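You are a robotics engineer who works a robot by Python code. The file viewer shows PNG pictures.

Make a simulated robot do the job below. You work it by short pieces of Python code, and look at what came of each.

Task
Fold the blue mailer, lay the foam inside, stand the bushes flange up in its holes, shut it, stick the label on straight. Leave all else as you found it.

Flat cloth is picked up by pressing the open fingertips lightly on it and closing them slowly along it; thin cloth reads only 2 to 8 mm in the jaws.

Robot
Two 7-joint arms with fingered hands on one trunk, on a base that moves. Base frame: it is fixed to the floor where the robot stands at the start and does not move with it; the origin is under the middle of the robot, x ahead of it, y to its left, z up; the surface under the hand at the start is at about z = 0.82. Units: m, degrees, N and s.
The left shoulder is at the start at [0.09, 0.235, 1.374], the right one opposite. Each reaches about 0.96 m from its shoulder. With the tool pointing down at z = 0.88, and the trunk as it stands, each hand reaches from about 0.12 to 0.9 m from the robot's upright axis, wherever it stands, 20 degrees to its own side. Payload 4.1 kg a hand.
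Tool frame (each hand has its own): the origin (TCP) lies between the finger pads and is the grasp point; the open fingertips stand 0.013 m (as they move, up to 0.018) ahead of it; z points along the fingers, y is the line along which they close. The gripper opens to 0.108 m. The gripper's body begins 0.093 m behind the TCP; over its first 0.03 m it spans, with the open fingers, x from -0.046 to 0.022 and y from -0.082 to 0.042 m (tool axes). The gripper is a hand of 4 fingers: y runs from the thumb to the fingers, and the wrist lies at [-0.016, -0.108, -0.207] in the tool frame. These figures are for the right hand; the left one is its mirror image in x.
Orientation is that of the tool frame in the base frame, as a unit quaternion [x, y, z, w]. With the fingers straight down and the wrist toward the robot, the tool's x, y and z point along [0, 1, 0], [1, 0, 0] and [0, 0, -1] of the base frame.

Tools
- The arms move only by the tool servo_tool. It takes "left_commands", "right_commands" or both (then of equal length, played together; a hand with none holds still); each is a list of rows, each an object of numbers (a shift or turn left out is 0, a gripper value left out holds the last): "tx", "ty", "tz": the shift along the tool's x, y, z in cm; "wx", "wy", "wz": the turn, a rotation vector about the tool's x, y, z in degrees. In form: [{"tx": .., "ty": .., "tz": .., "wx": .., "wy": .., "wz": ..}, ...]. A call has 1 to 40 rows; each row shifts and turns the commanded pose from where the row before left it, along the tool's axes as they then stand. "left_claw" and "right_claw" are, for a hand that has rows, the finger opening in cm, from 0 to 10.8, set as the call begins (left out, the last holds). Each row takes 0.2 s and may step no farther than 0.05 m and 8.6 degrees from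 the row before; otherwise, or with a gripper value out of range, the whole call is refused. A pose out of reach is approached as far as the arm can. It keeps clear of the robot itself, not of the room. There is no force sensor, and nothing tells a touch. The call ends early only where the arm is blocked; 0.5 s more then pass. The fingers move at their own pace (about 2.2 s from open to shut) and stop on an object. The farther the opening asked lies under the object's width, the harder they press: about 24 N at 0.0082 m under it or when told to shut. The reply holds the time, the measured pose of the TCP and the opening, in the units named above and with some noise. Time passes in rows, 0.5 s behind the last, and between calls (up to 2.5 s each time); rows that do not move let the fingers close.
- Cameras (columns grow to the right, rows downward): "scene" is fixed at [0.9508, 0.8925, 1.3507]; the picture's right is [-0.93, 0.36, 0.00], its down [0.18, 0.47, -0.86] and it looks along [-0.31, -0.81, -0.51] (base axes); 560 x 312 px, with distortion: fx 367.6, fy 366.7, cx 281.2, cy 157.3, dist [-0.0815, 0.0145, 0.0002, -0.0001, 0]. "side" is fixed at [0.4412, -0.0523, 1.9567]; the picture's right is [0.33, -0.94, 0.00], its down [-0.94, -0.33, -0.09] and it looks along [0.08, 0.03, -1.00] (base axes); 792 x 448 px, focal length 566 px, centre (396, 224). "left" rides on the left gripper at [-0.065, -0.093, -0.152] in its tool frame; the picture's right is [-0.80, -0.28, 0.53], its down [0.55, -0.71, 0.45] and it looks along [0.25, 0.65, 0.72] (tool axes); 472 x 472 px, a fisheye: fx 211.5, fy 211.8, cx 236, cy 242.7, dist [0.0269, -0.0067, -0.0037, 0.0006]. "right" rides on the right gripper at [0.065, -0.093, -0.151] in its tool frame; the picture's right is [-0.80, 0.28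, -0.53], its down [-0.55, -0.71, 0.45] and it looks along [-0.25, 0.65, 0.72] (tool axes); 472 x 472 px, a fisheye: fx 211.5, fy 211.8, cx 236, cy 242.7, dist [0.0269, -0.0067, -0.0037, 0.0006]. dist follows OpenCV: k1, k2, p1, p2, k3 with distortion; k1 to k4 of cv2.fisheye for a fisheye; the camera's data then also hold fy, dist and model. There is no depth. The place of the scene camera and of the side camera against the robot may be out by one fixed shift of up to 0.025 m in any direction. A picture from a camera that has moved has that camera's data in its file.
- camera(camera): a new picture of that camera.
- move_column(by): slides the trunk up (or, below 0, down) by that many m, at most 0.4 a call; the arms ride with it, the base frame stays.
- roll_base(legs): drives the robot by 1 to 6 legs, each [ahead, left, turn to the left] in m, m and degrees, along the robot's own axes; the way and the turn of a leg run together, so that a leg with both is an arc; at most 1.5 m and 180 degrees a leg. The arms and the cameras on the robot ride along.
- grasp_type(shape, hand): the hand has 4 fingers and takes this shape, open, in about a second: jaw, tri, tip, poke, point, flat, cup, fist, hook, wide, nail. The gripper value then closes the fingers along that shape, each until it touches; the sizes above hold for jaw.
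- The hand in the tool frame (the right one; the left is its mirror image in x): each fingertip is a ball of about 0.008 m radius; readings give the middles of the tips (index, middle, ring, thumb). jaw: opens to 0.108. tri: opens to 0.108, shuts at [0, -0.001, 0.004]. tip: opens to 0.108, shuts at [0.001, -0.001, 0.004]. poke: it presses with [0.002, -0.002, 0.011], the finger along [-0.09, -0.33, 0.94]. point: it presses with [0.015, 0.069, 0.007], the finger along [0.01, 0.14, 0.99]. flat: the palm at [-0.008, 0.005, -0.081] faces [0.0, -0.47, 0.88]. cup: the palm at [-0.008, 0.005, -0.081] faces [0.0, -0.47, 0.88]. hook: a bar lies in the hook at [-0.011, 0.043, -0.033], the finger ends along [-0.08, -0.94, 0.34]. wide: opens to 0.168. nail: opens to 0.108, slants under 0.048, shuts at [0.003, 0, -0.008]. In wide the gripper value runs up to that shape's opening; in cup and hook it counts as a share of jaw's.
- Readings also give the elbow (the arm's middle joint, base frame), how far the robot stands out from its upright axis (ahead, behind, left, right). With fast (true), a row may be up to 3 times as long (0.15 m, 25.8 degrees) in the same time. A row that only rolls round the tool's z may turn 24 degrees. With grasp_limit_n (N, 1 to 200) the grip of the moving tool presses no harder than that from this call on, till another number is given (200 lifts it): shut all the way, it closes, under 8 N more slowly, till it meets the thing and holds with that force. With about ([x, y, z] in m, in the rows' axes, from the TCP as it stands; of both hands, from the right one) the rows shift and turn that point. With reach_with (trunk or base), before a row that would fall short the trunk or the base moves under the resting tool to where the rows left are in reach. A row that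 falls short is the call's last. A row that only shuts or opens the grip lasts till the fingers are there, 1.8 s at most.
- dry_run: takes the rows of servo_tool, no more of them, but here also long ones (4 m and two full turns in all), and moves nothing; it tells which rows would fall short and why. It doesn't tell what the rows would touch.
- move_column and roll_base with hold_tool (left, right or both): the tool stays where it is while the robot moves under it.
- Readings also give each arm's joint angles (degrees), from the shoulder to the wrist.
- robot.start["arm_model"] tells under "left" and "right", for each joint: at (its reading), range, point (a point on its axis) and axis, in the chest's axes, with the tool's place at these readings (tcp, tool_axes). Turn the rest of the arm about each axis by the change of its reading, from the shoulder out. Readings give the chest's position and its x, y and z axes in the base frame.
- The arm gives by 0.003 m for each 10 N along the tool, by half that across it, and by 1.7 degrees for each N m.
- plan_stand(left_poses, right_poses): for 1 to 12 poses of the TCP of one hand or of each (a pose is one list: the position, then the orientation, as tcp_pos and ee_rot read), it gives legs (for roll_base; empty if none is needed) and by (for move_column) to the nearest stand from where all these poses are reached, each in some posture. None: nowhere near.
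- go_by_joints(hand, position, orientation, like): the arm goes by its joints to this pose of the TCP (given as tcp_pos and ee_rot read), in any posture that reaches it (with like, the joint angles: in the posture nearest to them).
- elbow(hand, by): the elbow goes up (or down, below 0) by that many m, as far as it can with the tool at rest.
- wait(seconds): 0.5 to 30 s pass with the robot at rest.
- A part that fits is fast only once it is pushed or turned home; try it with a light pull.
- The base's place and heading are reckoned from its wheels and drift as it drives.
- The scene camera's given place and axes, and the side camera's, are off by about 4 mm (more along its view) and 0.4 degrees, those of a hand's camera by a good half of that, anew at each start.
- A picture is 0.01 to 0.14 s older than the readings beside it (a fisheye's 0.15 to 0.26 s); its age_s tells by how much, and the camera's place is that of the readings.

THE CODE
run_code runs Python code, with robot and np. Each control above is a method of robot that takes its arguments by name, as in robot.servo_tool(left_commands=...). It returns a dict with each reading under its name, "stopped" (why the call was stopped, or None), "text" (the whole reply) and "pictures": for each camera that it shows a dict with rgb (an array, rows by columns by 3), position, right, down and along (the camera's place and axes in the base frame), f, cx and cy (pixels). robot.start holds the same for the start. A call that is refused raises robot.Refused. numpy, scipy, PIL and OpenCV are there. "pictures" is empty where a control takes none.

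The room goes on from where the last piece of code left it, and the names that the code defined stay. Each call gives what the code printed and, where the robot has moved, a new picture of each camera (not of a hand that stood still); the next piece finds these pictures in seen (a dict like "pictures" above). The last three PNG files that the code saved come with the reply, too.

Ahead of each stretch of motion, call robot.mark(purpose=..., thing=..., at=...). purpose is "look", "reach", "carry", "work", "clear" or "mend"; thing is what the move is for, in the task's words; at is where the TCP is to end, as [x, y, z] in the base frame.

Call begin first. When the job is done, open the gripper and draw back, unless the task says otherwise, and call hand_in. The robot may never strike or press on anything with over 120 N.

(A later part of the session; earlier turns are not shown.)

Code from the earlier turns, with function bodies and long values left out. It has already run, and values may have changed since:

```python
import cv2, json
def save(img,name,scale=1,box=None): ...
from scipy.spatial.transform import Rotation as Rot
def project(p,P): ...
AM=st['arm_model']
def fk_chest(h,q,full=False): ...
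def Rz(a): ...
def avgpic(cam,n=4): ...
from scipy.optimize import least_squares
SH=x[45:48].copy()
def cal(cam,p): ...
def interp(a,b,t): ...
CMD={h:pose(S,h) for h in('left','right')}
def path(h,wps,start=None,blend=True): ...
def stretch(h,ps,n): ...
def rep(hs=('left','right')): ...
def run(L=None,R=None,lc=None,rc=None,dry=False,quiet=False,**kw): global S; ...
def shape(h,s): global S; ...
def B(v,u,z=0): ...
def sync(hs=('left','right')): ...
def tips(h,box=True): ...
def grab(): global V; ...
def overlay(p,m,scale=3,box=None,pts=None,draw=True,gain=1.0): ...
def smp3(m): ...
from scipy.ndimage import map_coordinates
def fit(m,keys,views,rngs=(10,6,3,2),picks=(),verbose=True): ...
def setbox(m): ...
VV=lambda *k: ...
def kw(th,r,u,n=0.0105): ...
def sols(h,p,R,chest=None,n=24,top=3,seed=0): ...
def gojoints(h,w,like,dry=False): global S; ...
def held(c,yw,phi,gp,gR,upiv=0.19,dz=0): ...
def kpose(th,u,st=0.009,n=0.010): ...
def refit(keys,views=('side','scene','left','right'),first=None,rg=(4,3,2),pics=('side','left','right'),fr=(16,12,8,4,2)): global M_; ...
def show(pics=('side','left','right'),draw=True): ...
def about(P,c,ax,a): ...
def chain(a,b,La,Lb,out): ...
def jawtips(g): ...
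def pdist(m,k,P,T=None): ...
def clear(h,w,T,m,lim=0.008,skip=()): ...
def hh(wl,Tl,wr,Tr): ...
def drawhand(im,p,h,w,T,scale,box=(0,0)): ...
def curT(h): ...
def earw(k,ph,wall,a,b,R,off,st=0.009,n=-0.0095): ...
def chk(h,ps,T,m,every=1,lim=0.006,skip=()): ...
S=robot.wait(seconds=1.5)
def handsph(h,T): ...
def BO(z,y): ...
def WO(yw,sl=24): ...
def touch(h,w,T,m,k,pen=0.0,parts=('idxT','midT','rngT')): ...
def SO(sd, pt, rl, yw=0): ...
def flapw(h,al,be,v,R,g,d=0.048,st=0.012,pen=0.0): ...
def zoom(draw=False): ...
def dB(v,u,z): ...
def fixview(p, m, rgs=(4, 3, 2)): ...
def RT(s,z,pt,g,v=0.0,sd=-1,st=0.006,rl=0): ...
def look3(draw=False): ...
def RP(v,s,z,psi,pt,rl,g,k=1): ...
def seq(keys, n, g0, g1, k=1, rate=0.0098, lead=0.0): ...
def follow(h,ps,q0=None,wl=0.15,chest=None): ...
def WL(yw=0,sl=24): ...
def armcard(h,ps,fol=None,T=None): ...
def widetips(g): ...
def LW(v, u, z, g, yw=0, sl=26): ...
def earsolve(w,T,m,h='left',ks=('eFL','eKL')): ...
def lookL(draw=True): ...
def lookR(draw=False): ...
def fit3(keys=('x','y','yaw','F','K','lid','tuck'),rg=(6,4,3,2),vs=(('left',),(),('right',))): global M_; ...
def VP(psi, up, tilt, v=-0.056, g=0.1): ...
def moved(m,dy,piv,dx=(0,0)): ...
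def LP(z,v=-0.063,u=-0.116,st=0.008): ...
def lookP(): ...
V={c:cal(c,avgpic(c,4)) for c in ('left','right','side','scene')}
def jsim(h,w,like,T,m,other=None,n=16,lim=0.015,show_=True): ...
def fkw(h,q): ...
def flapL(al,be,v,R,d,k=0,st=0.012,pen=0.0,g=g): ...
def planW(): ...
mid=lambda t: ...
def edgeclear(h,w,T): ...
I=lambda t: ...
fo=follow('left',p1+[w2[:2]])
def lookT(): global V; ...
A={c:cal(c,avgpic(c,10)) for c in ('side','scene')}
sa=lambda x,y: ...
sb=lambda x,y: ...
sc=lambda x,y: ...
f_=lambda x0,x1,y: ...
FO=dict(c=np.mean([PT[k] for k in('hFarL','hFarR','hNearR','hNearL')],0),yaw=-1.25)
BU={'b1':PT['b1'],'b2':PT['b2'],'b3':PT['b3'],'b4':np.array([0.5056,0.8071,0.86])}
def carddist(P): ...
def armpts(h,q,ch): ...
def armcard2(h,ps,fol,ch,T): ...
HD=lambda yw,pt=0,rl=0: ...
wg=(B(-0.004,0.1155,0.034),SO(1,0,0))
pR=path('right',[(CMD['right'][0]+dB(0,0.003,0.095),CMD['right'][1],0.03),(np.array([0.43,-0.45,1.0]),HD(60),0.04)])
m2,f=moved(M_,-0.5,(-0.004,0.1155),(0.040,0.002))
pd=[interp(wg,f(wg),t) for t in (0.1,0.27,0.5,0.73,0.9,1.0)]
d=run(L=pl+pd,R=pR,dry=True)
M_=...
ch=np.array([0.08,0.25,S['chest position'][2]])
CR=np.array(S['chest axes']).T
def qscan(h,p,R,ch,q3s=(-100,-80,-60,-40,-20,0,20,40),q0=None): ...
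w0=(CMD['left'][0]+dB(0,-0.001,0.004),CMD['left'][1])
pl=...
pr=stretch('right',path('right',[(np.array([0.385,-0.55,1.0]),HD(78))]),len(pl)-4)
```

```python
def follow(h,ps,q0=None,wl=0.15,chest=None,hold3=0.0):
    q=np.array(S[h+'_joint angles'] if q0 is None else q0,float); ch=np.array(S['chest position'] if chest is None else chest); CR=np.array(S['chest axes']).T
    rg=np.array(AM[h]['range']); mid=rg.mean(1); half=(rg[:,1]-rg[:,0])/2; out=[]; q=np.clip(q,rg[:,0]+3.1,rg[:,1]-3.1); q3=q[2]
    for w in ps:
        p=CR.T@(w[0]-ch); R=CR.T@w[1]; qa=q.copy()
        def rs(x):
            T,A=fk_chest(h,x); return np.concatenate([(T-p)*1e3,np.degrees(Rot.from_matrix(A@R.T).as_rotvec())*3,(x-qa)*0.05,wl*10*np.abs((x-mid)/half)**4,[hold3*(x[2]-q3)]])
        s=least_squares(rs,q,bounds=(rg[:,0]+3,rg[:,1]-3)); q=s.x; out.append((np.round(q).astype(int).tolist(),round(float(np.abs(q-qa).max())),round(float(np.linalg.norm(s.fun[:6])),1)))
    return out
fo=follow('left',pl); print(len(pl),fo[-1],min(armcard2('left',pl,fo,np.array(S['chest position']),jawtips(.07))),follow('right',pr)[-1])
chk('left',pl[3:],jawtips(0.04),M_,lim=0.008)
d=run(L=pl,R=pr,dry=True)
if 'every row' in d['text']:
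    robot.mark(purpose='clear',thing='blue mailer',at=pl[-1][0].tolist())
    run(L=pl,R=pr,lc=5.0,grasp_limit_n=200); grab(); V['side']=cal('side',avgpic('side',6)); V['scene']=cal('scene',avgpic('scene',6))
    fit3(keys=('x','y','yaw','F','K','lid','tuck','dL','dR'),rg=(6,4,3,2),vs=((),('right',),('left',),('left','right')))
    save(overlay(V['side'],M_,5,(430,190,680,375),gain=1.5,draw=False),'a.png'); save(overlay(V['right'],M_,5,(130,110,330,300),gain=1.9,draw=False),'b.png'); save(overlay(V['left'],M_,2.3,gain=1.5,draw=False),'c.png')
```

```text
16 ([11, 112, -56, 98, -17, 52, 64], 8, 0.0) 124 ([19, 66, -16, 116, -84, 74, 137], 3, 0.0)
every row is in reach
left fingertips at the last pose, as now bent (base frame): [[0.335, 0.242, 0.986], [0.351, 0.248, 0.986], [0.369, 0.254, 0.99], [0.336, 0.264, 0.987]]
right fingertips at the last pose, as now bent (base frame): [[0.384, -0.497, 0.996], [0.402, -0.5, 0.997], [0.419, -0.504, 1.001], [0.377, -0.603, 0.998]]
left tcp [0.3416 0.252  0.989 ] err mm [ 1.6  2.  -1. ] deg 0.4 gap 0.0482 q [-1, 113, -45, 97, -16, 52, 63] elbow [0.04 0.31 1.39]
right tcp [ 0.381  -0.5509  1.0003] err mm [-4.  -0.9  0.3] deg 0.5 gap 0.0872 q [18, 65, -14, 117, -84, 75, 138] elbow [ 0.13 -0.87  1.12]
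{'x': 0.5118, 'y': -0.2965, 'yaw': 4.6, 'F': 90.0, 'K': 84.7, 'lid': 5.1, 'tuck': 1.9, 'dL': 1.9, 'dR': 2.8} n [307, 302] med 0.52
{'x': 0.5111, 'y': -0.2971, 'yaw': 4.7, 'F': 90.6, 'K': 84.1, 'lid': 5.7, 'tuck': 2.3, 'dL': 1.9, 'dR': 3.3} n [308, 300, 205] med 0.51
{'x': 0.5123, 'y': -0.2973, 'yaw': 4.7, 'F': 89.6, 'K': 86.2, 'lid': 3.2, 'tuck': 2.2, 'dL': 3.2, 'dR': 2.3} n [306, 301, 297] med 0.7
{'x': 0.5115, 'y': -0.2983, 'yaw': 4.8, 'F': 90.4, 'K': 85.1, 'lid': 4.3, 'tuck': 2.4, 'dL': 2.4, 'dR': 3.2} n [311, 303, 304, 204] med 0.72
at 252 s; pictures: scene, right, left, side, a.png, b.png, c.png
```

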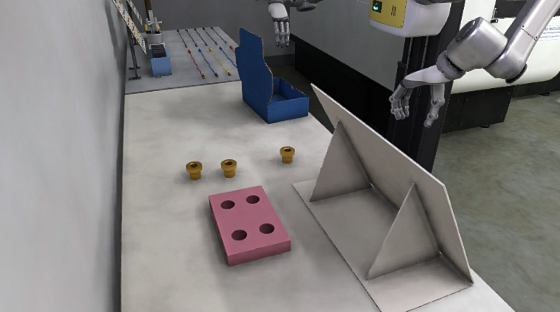

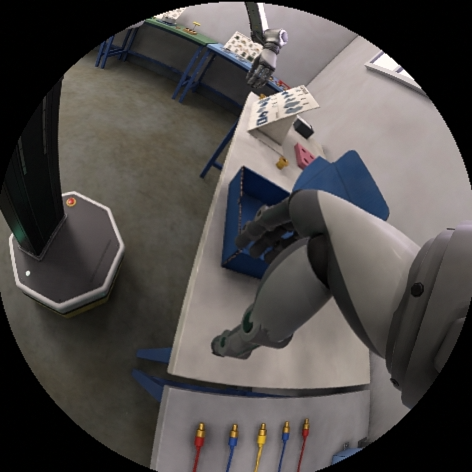

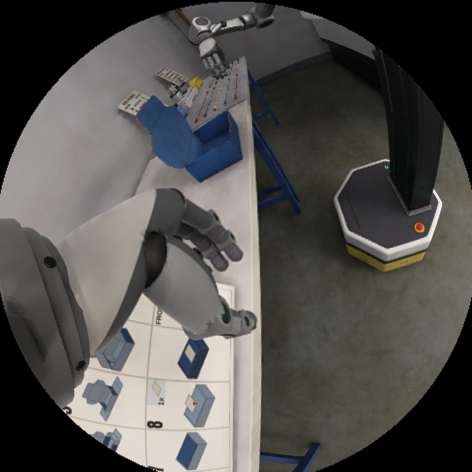

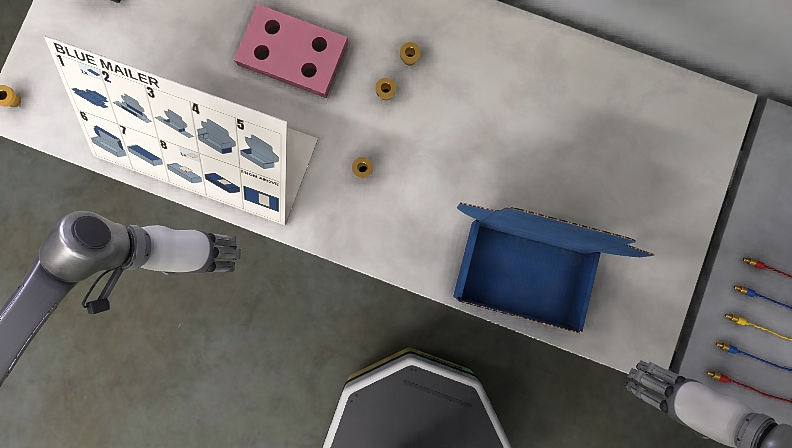

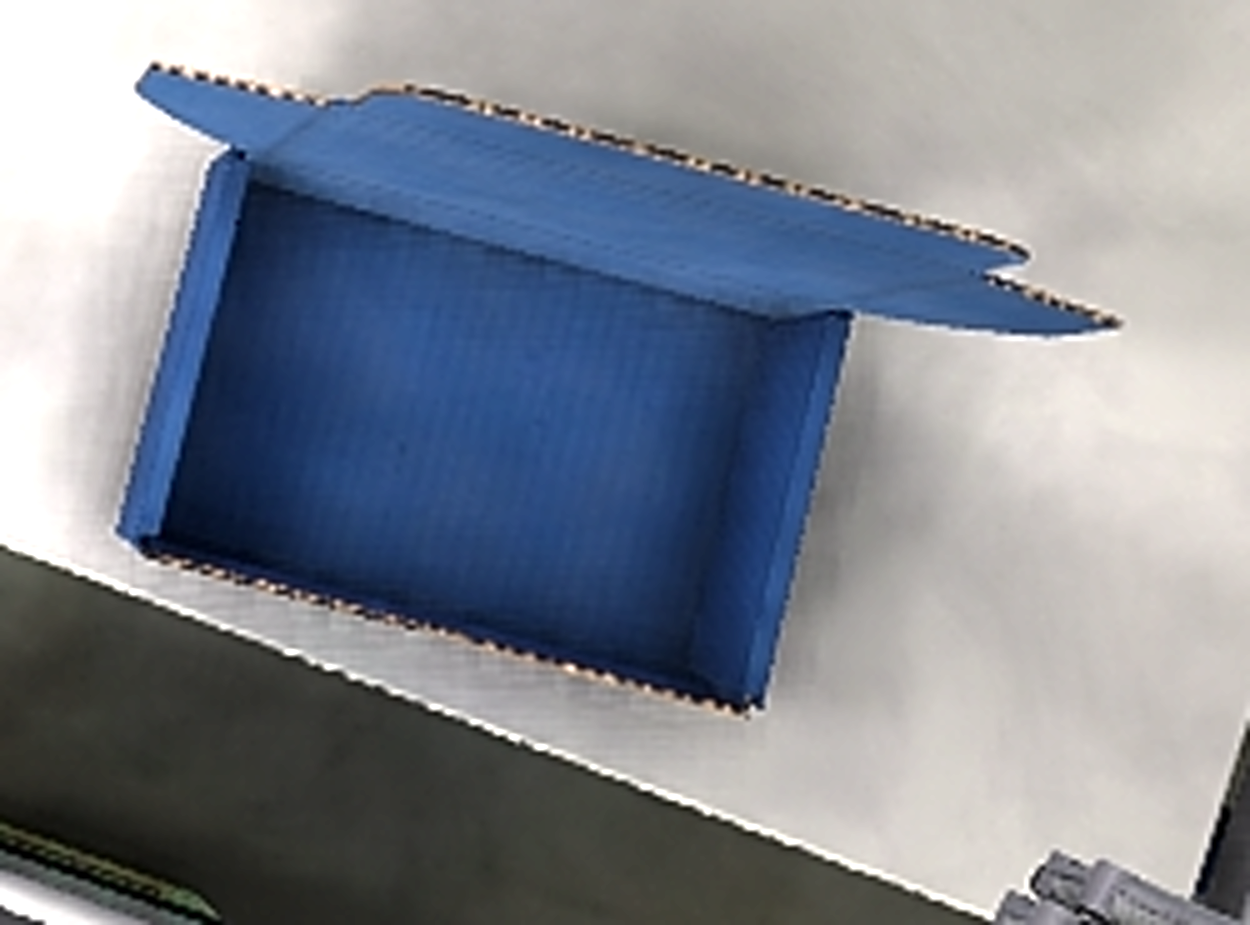

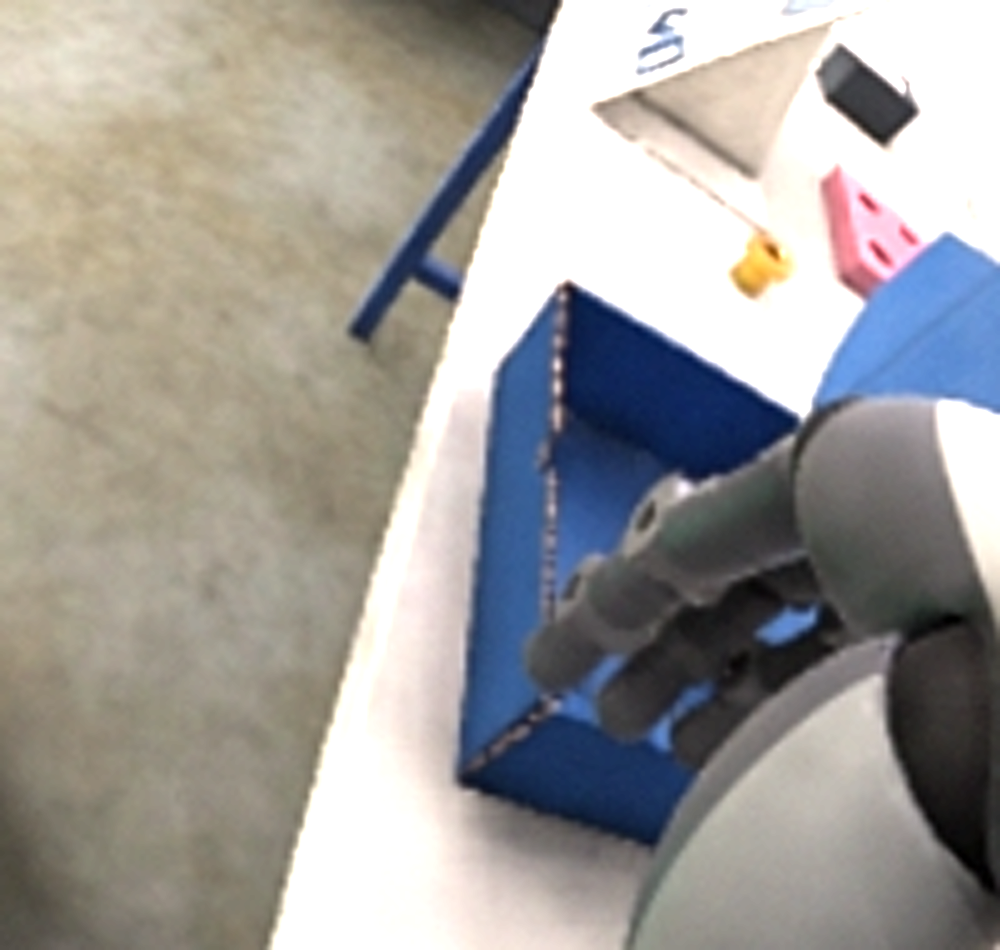

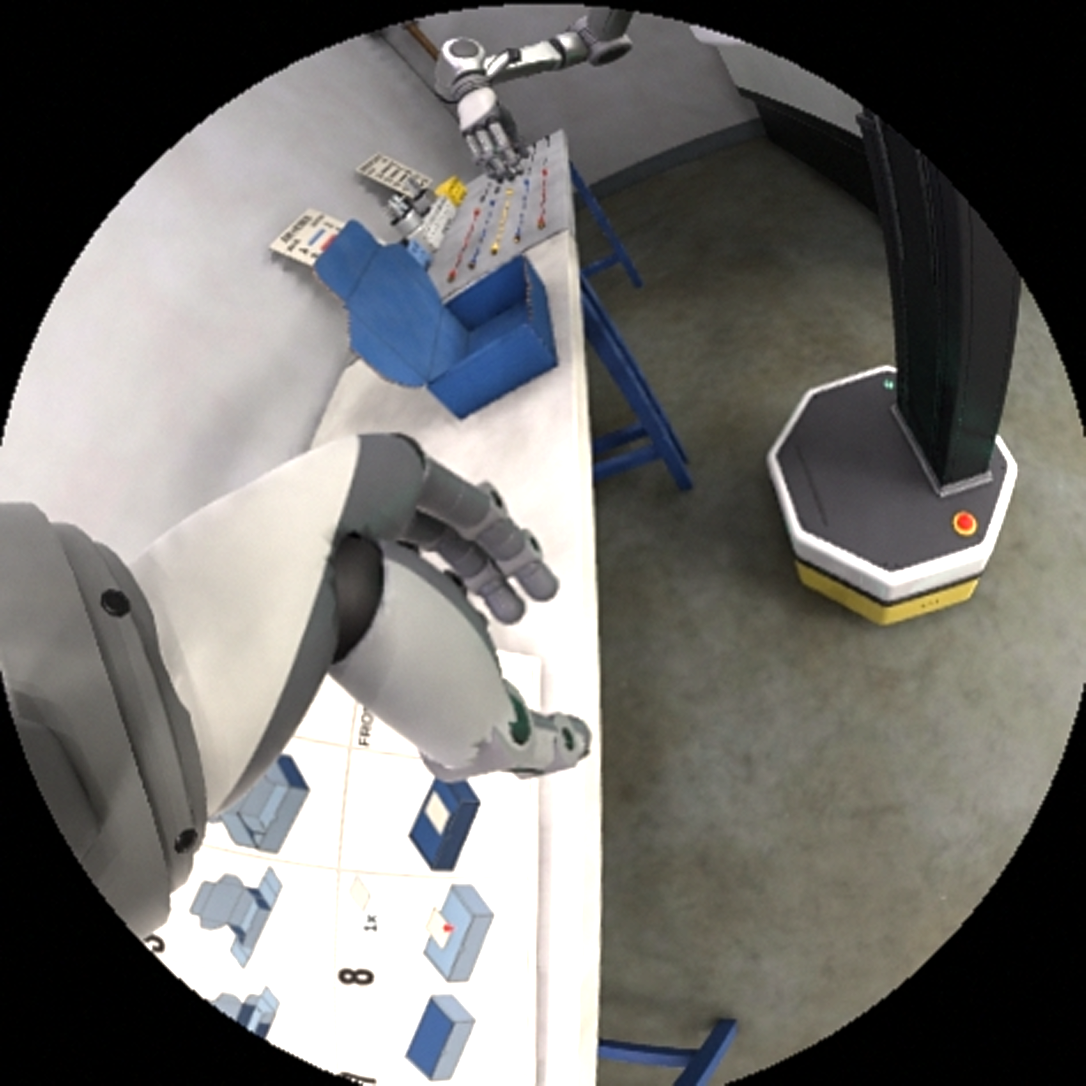

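```python
BOXW=dict(M_); A0={c:V[c] for c in V}
robot.mark(purpose='reach',thing='foam',at=[0.508,-0.007,1.0])
S=robot.roll_base(legs=[[0.123,0.544,0.0]]); print(S['text'][:300]); print(S['robot x, y, heading'],S['chest position'],S.get('stopped'))
shape('right','tip'); shape('left','tri'); sync(); rep()
grab(); save(overlay(V['right'],M_,2.3,gain=1.4),'a.png'); save(overlay(V['left'],M_,2.3,gain=1.4,draw=False),'b.png')
```

```text
time: 255.3
left_tcp_pos: [0.4678, 0.7978, 0.9911]
left_ee_rot: [0.985, 0.173, -0.002, -0.003]
left_finger_gap: 0.0482
left_shape: wide
left_fingertips: [[-0.009, 0.0334, 0.0047], [0.0093, 0.0334, 0.0047], [0.0279, 0.034, 0.0002], [0.0031, -0.0326, 0.003]]
left_joint angles: [-0.8, 113.1, -45.5, 97.
[0.0733, 0.252, -0.2] [0.0782, 0.2532, 1.2595] None
right tip 0.1049 [[0.0015, 0.0607, 0.0034], [-0.0103, -0.0042, -0.0459], [-0.027, -0.0084, -0.0575], [-0.0068, -0.0612, 0.0017]]
left tri 0.1066 [[-0.0084, 0.0611, 0.0037], [0.0106, 0.0611, 0.0051], [0.0266, -0.0077, -0.057], [0.0072, -0.0602, 0.0016]]
left tcp [0.4689 0.7985 0.9902] err mm [0. 0. 0.] deg 0.0 gap 0.1066 q [-1, 113, -45, 97, -15, 52, 63] elbow [0.17 0.85 1.39]
right tcp [ 0.5066 -0.0022  0.9997] err mm [0. 0. 0.] deg 0.0 gap 0.105 q [18, 65, -14, 117, -84, 75, 138] elbow [ 0.26 -0.32  1.12]
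at 257 s; pictures: scene, right, left, side, a.png, b.png
```

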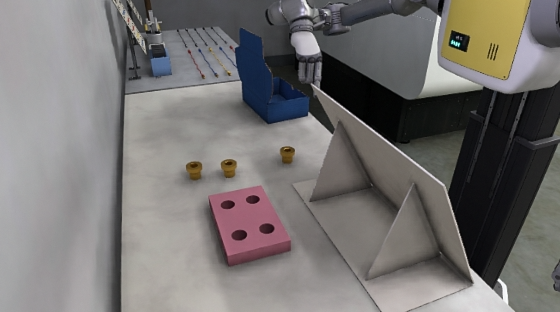

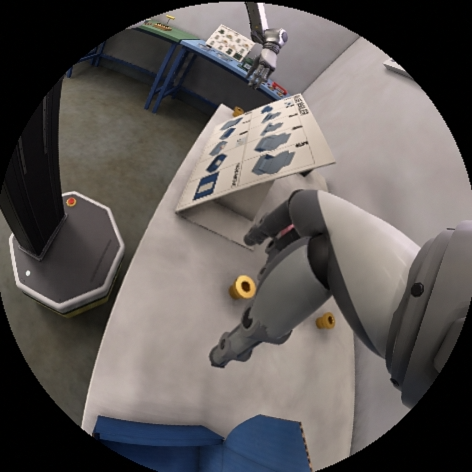

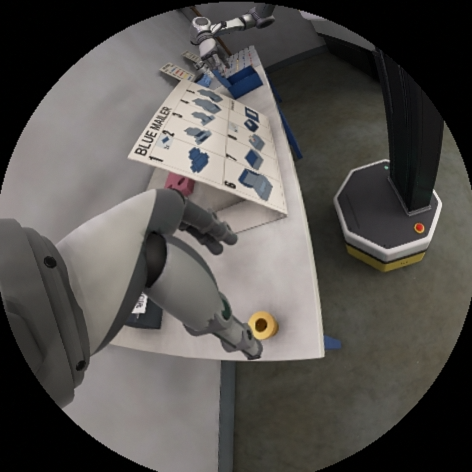

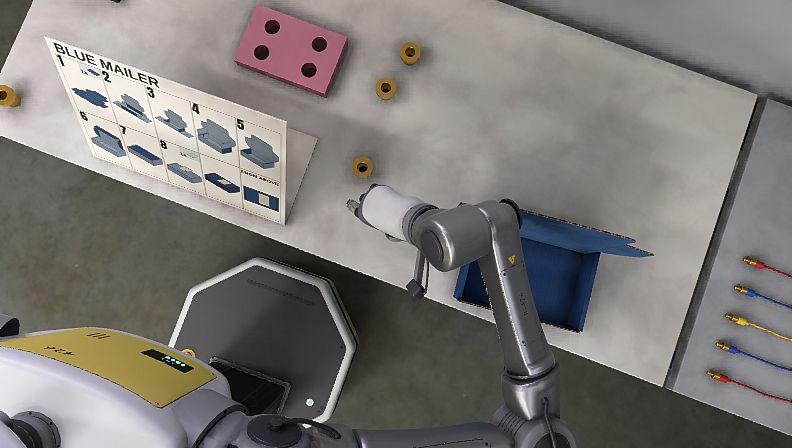

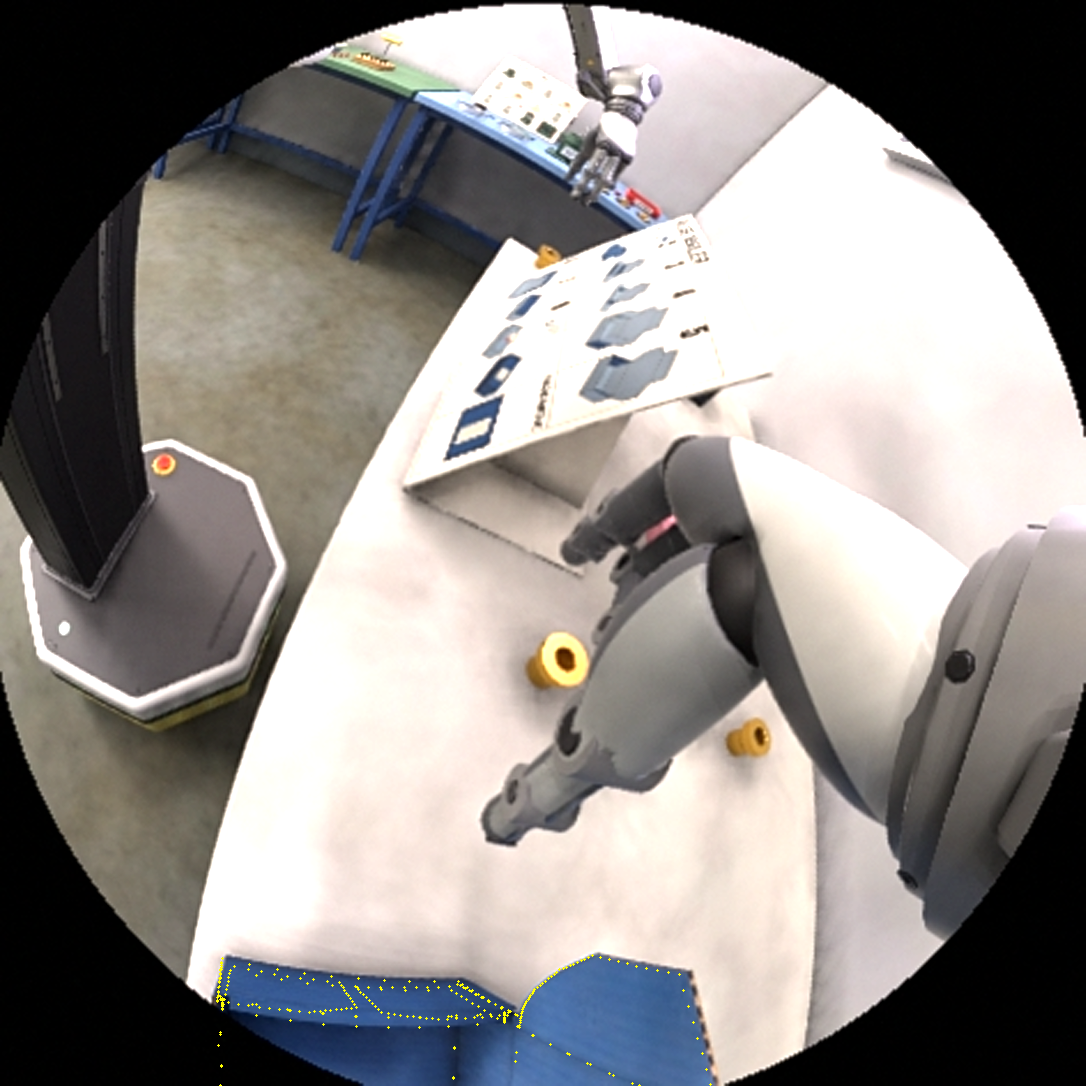

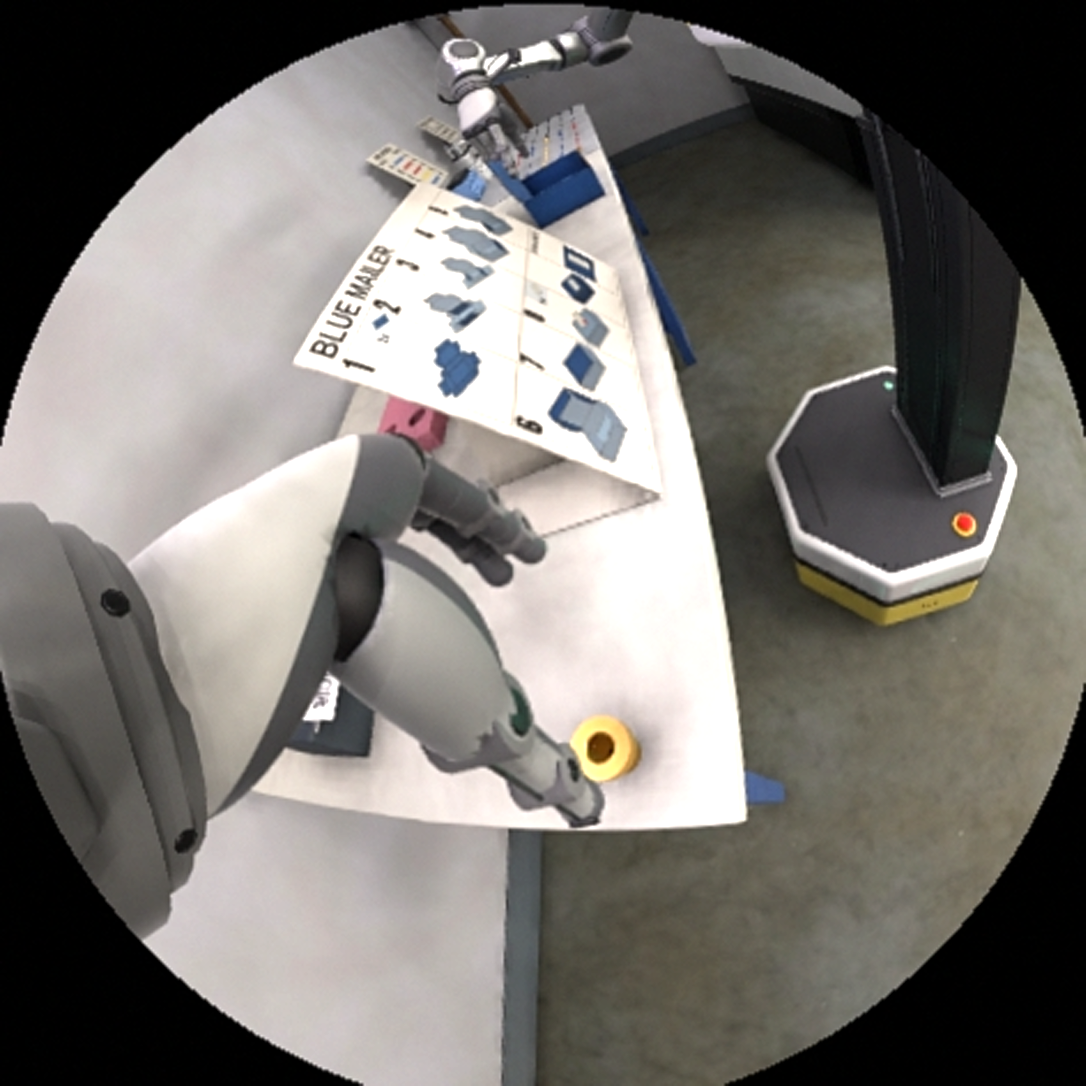

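```python
from scipy.ndimage import gaussian_filter
def ring(c,r,n=48,R=np.eye(3)):
    t=np.linspace(0,2*np.pi,n,endpoint=False); return c+(np.c_[np.cos(t),np.sin(t),0*t]*r)@R.T, np.c_[-np.sin(t),np.cos(t),0*t]@R.T
def yel(rgb):
    a=rgb.astype(float); return np.clip((a[...,0]-a[...,2])/(a[...,0]+12)/0.55,0,1)
def pink(rgb):
    a=rgb.astype(float); return np.clip((a[...,0]-a[...,1])/(a[...,0]+12)/0.3,0,1)
def lum(rgb): return np.log(rgb.astype(float).mean(2)+12)
def edges(p,img,P,D,rg,sign,thr,inw):
    # inw: a 3D point on the inside; sign +1: img is higher inside
    uv=project(p,P); d=project(p,P+D*1e-3)-uv; d/=np.linalg.norm(d,axis=1)[:,None]+1e-12; n=np.c_[-d[:,1],d[:,0]]
    n[np.sum((uv-project(p,inw))*n,1)<0]*=-1
    ts=np.arange(-rg-1,rg+1.01,.125); q=uv[:,None]+ts[None,:,None]*n[:,None]
    pr=map_coordinates(img,[q[...,1],q[...,0]],order=1,mode='nearest'); gr=sign*(pr[:,:-16]-pr[:,16:]); j=(gr-0.01*np.abs(ts[8:-8])).argmax(1); ok=gr[np.arange(len(j)),j]>thr
    return ok,uv+ts[8:-8][j][:,None]*n,n
RF,RB,RH=0.02075,0.0146,0.0158
def bushsmp(p,c,R=np.eye(3)):
    cam=np.array(p['position']); ax=R[:,2]; out=[]
    for dz,r,side in((0,RF,1),(-0.0115,RF,-1),(-0.039,RB,-1)):
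        P,D=ring(c+ax*dz,r,48,R); rad=(P-(c+ax*dz))/r; vw=P-cam; vw/=np.linalg.norm(vw,axis=1)[:,None]
        ok=side*np.sum(rad*vw,1)>0.02
        if dz<-0.02:
            t=(-0.0115-(P-c)@ax)/(vw@ax); Q=P+vw*t[:,None]; ok&=np.linalg.norm(np.cross(Q-c,ax),axis=1)>RF+0.002
        if dz==-0.0115:
            for d2 in(-0.02,-0.03,-0.039):
                t=(d2-(P-c)@ax)/(vw@ax); Q=P+vw*t[:,None]; ok&=np.linalg.norm(np.cross(Q-c,ax),axis=1)>RB+0.002
        out.append((P[ok],D[ok]))
    return np.vstack([o[0] for o in out]),np.vstack([o[1] for o in out])
def fitbush(views,c,rgs=(8,5,3,2),freez=False,verbose=True):
    c=np.array(c,float)
    for rg in rgs:
        C=[]
        for p in views:
            P,D=bushsmp(p,c); ok,t,n=edges(p,yel(p['rgb']),P,D,rg,1,0.3,c-[0,0,0.012]); C.append((p,P[ok],t[ok],n[ok]))
        def rs(x): return np.concatenate([np.sum((project(p,P+np.r_[x[:2],x[2]*freez]*1e-3)-t)*n,1) for p,P,t,n in C]+[x*0.01])
        s=least_squares(rs,np.zeros(3),loss='soft_l1' if rg>3 else 'cauchy',f_scale=0.7); c=c+np.r_[s.x[:2],s.x[2]*freez]*1e-3
    if verbose: print(np.round(c,4),[len(x[1]) for x in C],'med %.2f mean %.2f'%(np.median(np.abs(s.fun)),np.mean(s.fun)))
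    return c
def mark(p,P,sc,box,gain=1.3,col=(0,255,255)):
    im=overlay(p,M_,sc,box,draw=False,gain=gain)
    for q in (project(p,P)-box[:2]+0.5)*sc-0.5: cv2.circle(im,tuple(np.round(q).astype(int).tolist()),1,col,-1)
    return im
def around(p,X,hw):
    u=np.round(project(p,np.array(X))).astype(int); H,W=p['rgb'].shape[:2]; x0=int(np.clip(u[0]-hw,0,W-2*hw)); y0=int(np.clip(u[1]-hw,0,H-2*hw)); return (x0,y0,x0+2*hw,y0+2*hw)
for k in('b1','b2','b3'):
    print(k); BU[k]=fitbush([A['side'],A['scene']],BU[k],(3,2),freez=True)
V['right']=cal('right',avgpic('right',5)); V['left']=cal('left',avgpic('left',5))
print('side b4'); fitbush([A['side']],BU['b4'],(3,2))
print('hand'); c1=fitbush([V['right']],BU['b1']); c3=fitbush([V['right']],BU['b3']); c4=fitbush([V['left']],BU['b4'])
save(np.hstack([mark(p,bushsmp(p,c)[0],9,around(p,c,26)) for p,c in((V['right'],c1),(V['right'],c3),(V['left'],c4))]),'a.png')
m=fit(M_,['x','y','yaw'],VV('right'),(4,3,2))
save(overlay(V['left'],M_,12,(110,275,180,345),gain=1.2,draw=False),'b.png')
```

```text
b1
[0.6093 0.0748 0.8614] [38, 57] med 0.38 mean 0.37
b2
[0.7777 0.0856 0.861 ] [40, 58] med 0.35 mean 0.34
b3
[0.8643 0.0639 0.8606] [47, 56] med 0.27 mean 0.32
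side b4
[0.5058 0.8096 0.86  ] [45] med 0.18 mean -0.17
hand
[0.6107 0.0771 0.8614] [56] med 0.13 mean -0.27
[0.8655 0.0648 0.8606] [57] med 0.39 mean 0.38
[0.5112 0.8098 0.86  ] [46] med 0.18 mean 0.20
{'x': 0.5137, 'y': -0.295, 'yaw': 4.7} n [93] med 0.47
at 257 s; pictures: a.png, b.png
```

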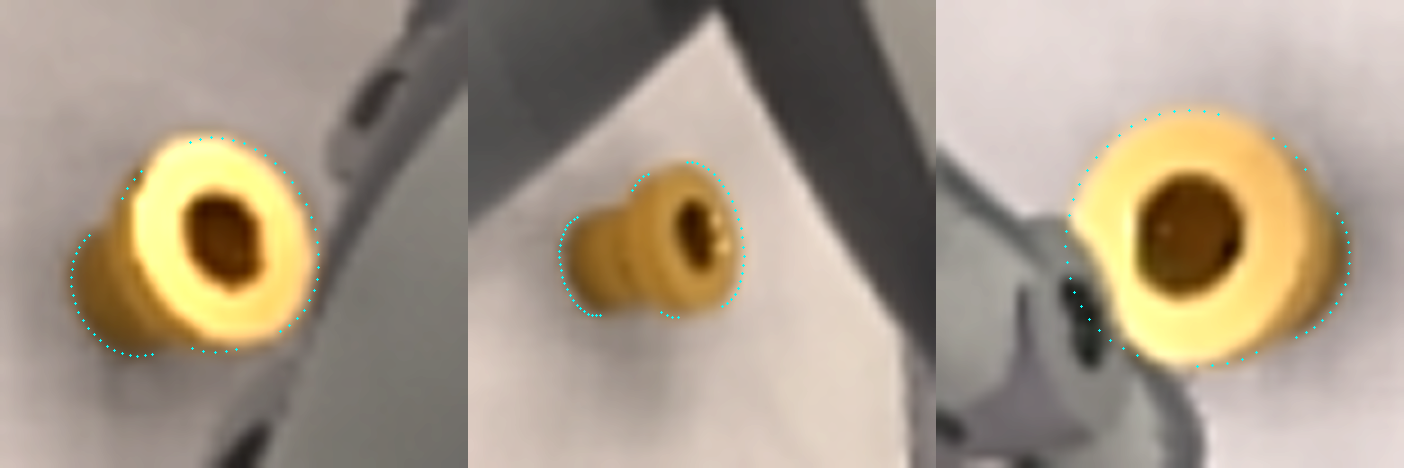

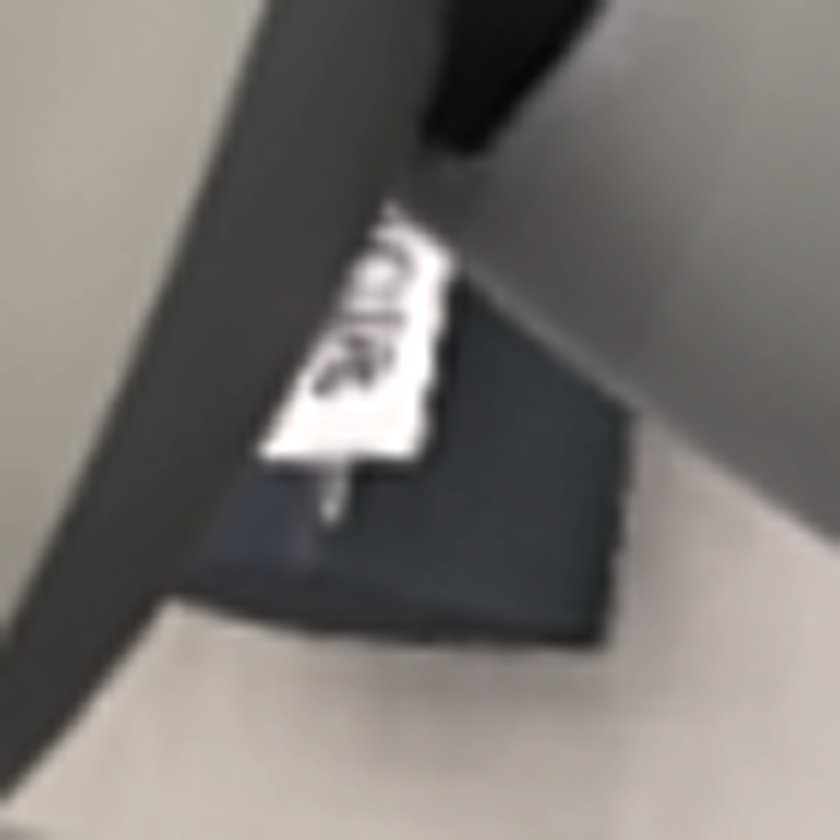

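```python
dS=np.array([0.0015,0.002,0]); SH=SH+dS; M_['x']+=dS[0]; M_['y']+=dS[1]; setbox(M_); FO['c']=FO['c']+dS
for k in('b1','b2','b3'): BU[k]=BU[k]+dS
BU['b4']=c4.copy()
Rf=HD(55.7); Tt=curT('right'); offF=(Tt[0]+Tt[3])/2
pr=path('right',[(np.array([0.66,0.03,0.975]),HD(66),0.045),(np.array([0.765,0.15,0.935]),HD(58),0.04)])
Rb4=HD(-65); pl=stretch('left',path('left',[(np.array([c4[0],c4[1],0.905]),Rb4)]),len(pr))
ch=np.array(S['chest position']); 
for h3 in(0,0.2):
    fo=follow('right',pr,hold3=h3); print(fo[-1],armcard2('right',pr,fo,ch,jawtips(.1)))
d=run(L=pl,R=pr,dry=True)
if 'every row' in d['text']:
    robot.mark(purpose='reach',thing='foam',at=pr[-1][0].tolist())
    run(L=pl,R=pr,lc=6.5); grab(); print(S['left_fingertips'],S['chest position'])
    c4=fitbush([V['left']],c4); c2=fitbush([V['right']],BU['b2']); c3=fitbush([V['right']],BU['b3']); print(BU)
    save(overlay(V['right'],M_,2.3,gain=1.2,draw=False),'a.png'); save(overlay(V['left'],M_,2.3,gain=1.2,draw=False),'b.png')
```

```text
([49, 35, -35, 72, -108, 67, 149], 6, 0.0) [105, 105, 113, 126, 121, 126, 99, 79]
([43, 24, -15, 74, -123, 80, 143], 6, 0.0) [105, 105, 113, 126, 121, 126, 99, 79]
every row is in reach
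left fingertips at the last pose, as now bent (base frame): [[0.529, 0.751, 0.902], [0.546, 0.759, 0.901], [0.532, 0.829, 0.963], [0.492, 0.868, 0.904]]
right fingertips at the last pose, as now bent (base frame): [[0.798, 0.201, 0.932], [0.772, 0.141, 0.986], [0.785, 0.128, 0.996], [0.739, 0.092, 0.934]]
left tcp [0.5116 0.8101 0.9044] err mm [ 0.4  0.3 -0.6] deg 0.4 gap 0.065 q [7, 95, -46, 84, -31, 52, 74] elbow [0.18 0.88 1.28]
right tcp [0.7677 0.1474 0.9338] err mm [ 2.7 -2.6 -1.2] deg 0.4 gap 0.105 q [49, 35, -33, 73, -109, 68, 150] elbow [ 0.46 -0.15  1.08]
[[-0.0085, 0.0411, 0.004], [0.0104, 0.0404, 0.0042], [0.027, -0.0077, -0.0592], [0.0038, -0.0406, 0.0034]] [0.0811, 0.2559, 1.2607]
[0.5098 0.8121 0.86  ] [51] med 0.37 mean 0.27
[0.7792 0.0862 0.861 ] [35] med 0.13 mean 0.14
[0.8641 0.0646 0.8606] [58] med 0.36 mean 0.34
{'b1': array([0.61079617, 0.07682831, 0.86142035]), 'b2': array([0.7791591 , 0.08758591, 0.86104036]), 'b3': array([0.8658344 , 0.06589933, 0.86063874]), 'b4': array([0.51119337, 0.80978179, 0.86      ])}
at 260 s; pictures: scene, right, left, side, a.png, b.png
```

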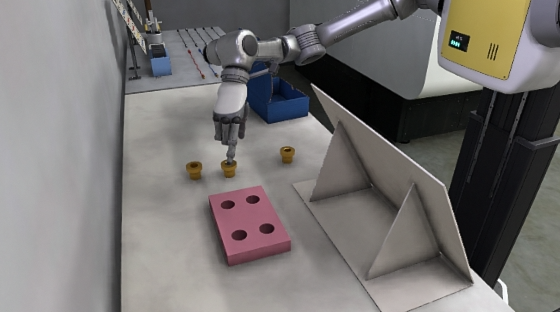

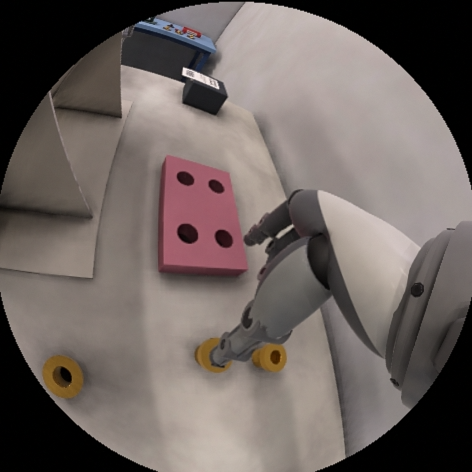

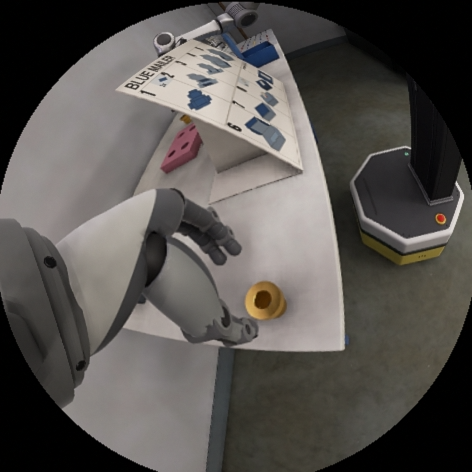

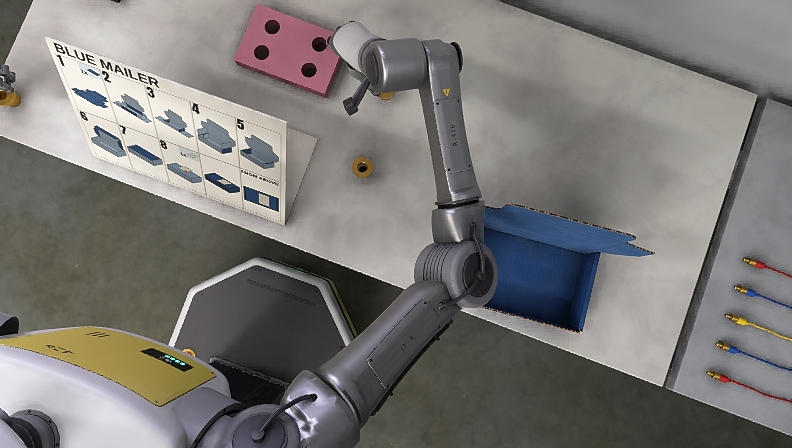

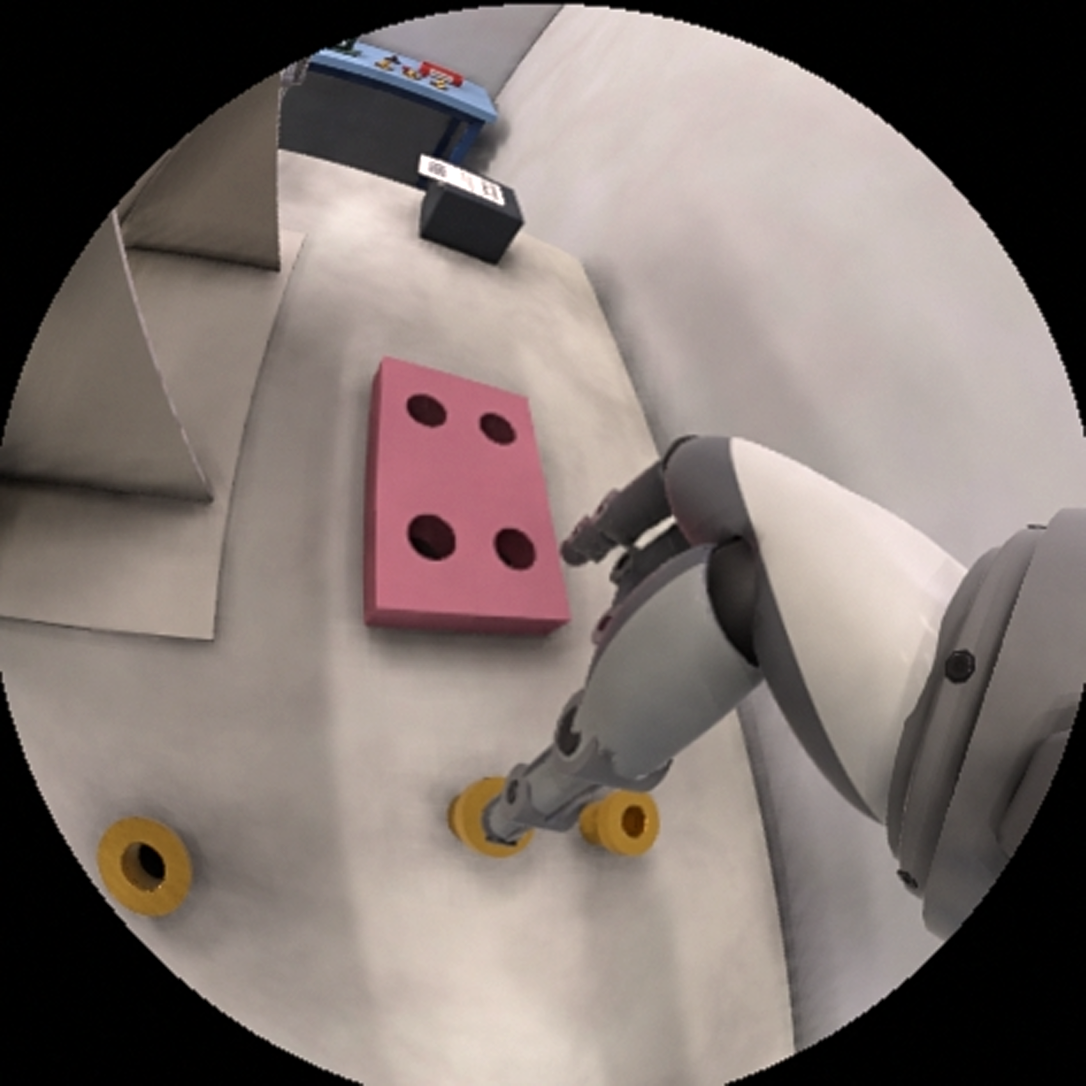

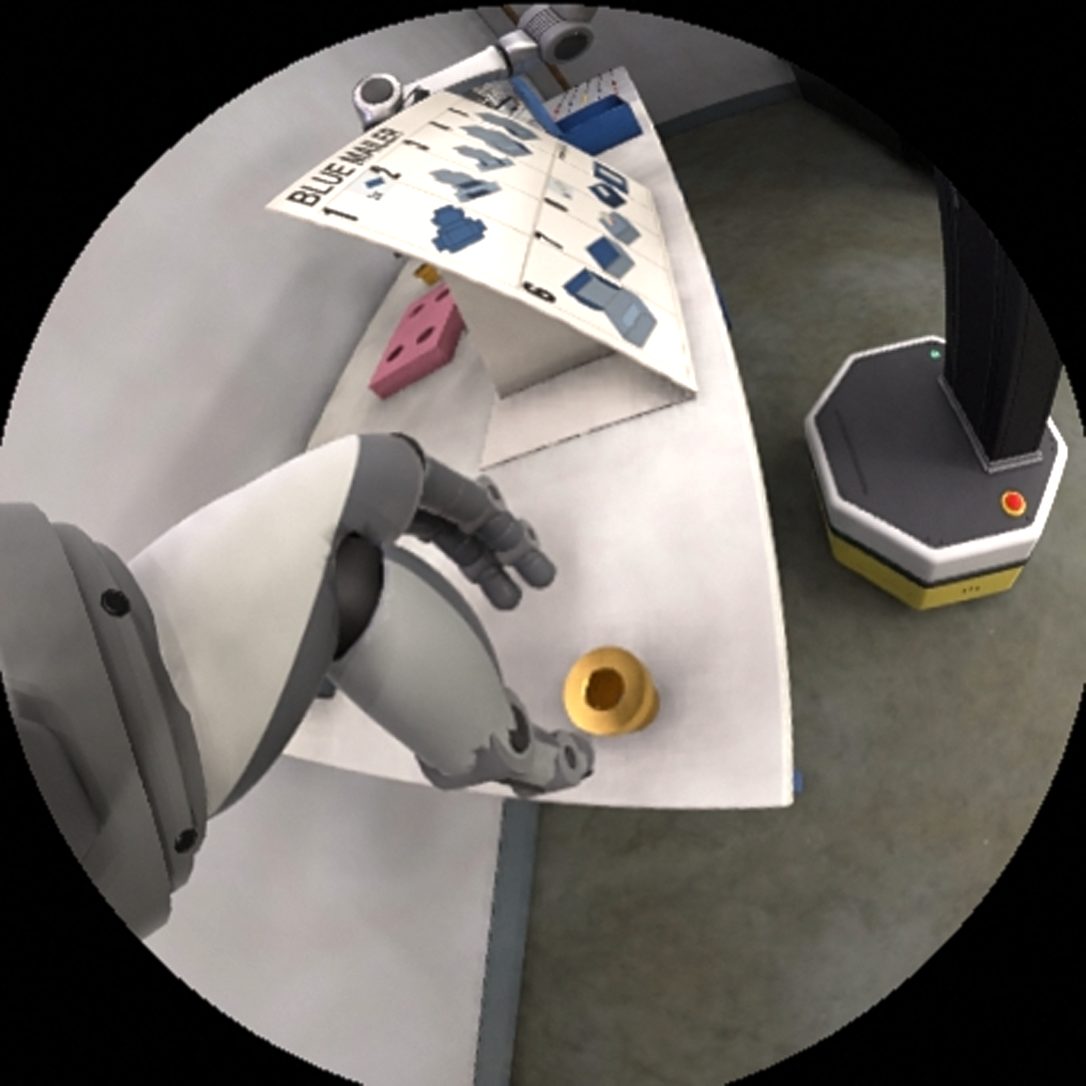

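```python
LBL=[cal('right',avgpic('right',6))]; V['right']=LBL[0]
FL,FW,FH_=0.0995,0.0637,0.030; HV,HU=0.0288,0.052
def holes(F): R=F.get('R',Rz(F['yaw'])); return {k:F['c']+R@np.array([a*HV,b*HU,0]) for k,(a,b) in dict(FarL=(1,1),FarR=(1,-1),NearR=(-1,-1),NearL=(-1,1)).items()}
def foamsmp(p,F,outline=True,hs=('FarL','FarR','NearR','NearL'),bottom=True):
    R=F.get('R',Rz(F['yaw'])); cam=R.T@(np.array(p['position'])-F['c']); out=[]
    if outline:
        for n,t,a,b in [((1,0),(0,1),FW,FL),((-1,0),(0,1),FW,FL),((0,1),(1,0),FL,FW),((0,-1),(1,0),FL,FW)]:
            n=np.array([*n,0.]); t=np.array([*t,0.]); vis=cam@n>a
            if vis and not bottom: continue
            P=n*a+np.linspace(-0.9,0.9,16)[:,None]*t*b+[0,0,-FH_*vis]; out.append(('o',P,np.tile(t,(16,1)),np.array([0,0,-FH_/2])))
    for k,(a,b) in dict(FarL=(1,1),FarR=(1,-1),NearR=(-1,-1),NearL=(-1,1)).items():
        if k in hs: c=np.array([a*HV,b*HU,0]); P,D=ring(c,RH,24); out.append(('h',P,D,c))
    return out
def fitfoam(views,F,rgs=(6,4,3,2),freez=False,tilt=False,verbose=True,**kw):
    F=dict(F); F.setdefault('R',Rz(F['yaw']))
    for rg in rgs:
        C=[]; R=F['R']
        for p in views:
            pk,lm=pink(p['rgb']),lum(p['rgb'])
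            for ty,P,D,c in foamsmp(p,F,**kw):
                ok,t,n=edges(p,pk if ty=='o' else lm,F['c']+P@R.T,D@R.T,rg,1 if ty=='o' else -1,0.3 if ty=='o' else 0.2,F['c']+R@c)
                if ty=='h': q=t+2.0*n; ok&=map_coordinates(pk,[q[:,1],q[:,0]],order=1)>0.5
                C.append((p,P[ok],t[ok],n[ok]))
        def up(x): return F['c']+np.r_[x[:2],x[2]*freez]*1e-3, Rot.from_rotvec(np.radians([x[4]*tilt,x[5]*tilt,x[3]])).as_matrix()@R
        def rs(x):
            c,R2=up(x); return np.concatenate([np.sum((project(p,c+P@R2.T)-t)*n,1) for p,P,t,n in C if len(P)]+[x*0.01])
        s=least_squares(rs,np.zeros(6),loss='soft_l1' if rg>3 else 'cauchy',f_scale=0.7); F['c'],F['R']=up(s.x); F['yaw']=float(np.degrees(np.arctan2(F['R'][1,0],F['R'][0,0])))
    if verbose: print(np.round(F['c'],4),'yaw %.2f'%F['yaw'],'up',np.round(F['R'][:,2],3),sum(len(x[1]) for x in C),'med %.2f mean %.2f'%(np.median(np.abs(s.fun)),np.mean(s.fun)))
    return F
def foampts(p,F,**kw): return np.vstack([F['c']+P@F['R'].T for ty,P,D,c in foamsmp(p,F,**kw)])
grab(); V['right']=LBL[0]
Fa=fitfoam(VV('side','scene'),FO,freez=True); Fb=fitfoam(VV('right'),Fa); Fb2=fitfoam(VV('right'),Fa,freez=True); Fc=fitfoam(VV('side','scene','right'),Fa,freez=True)
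save(mark(V['right'],foampts(V['right'],Fb),7,(140,140,270,290)),'a.png'); save(overlay(V['right'],M_,14,(170,55,240,125),draw=False),'b.png')
```

```text
[0.7943 0.2993 0.853 ] yaw -1.17 up [0. 0. 1.] 312 med 0.25 mean 0.00
[0.7936 0.296  0.853 ] yaw -1.53 up [0. 0. 1.] 160 med 0.36 mean 0.37
[0.7943 0.297  0.8514] yaw -1.55 up [0. 0. 1.] 160 med 0.36 mean 0.23
[0.7942 0.2982 0.8517] yaw -1.32 up [0. 0. 1.] 473 med 0.37 mean 0.05
at 260 s; pictures: a.png, b.png
```

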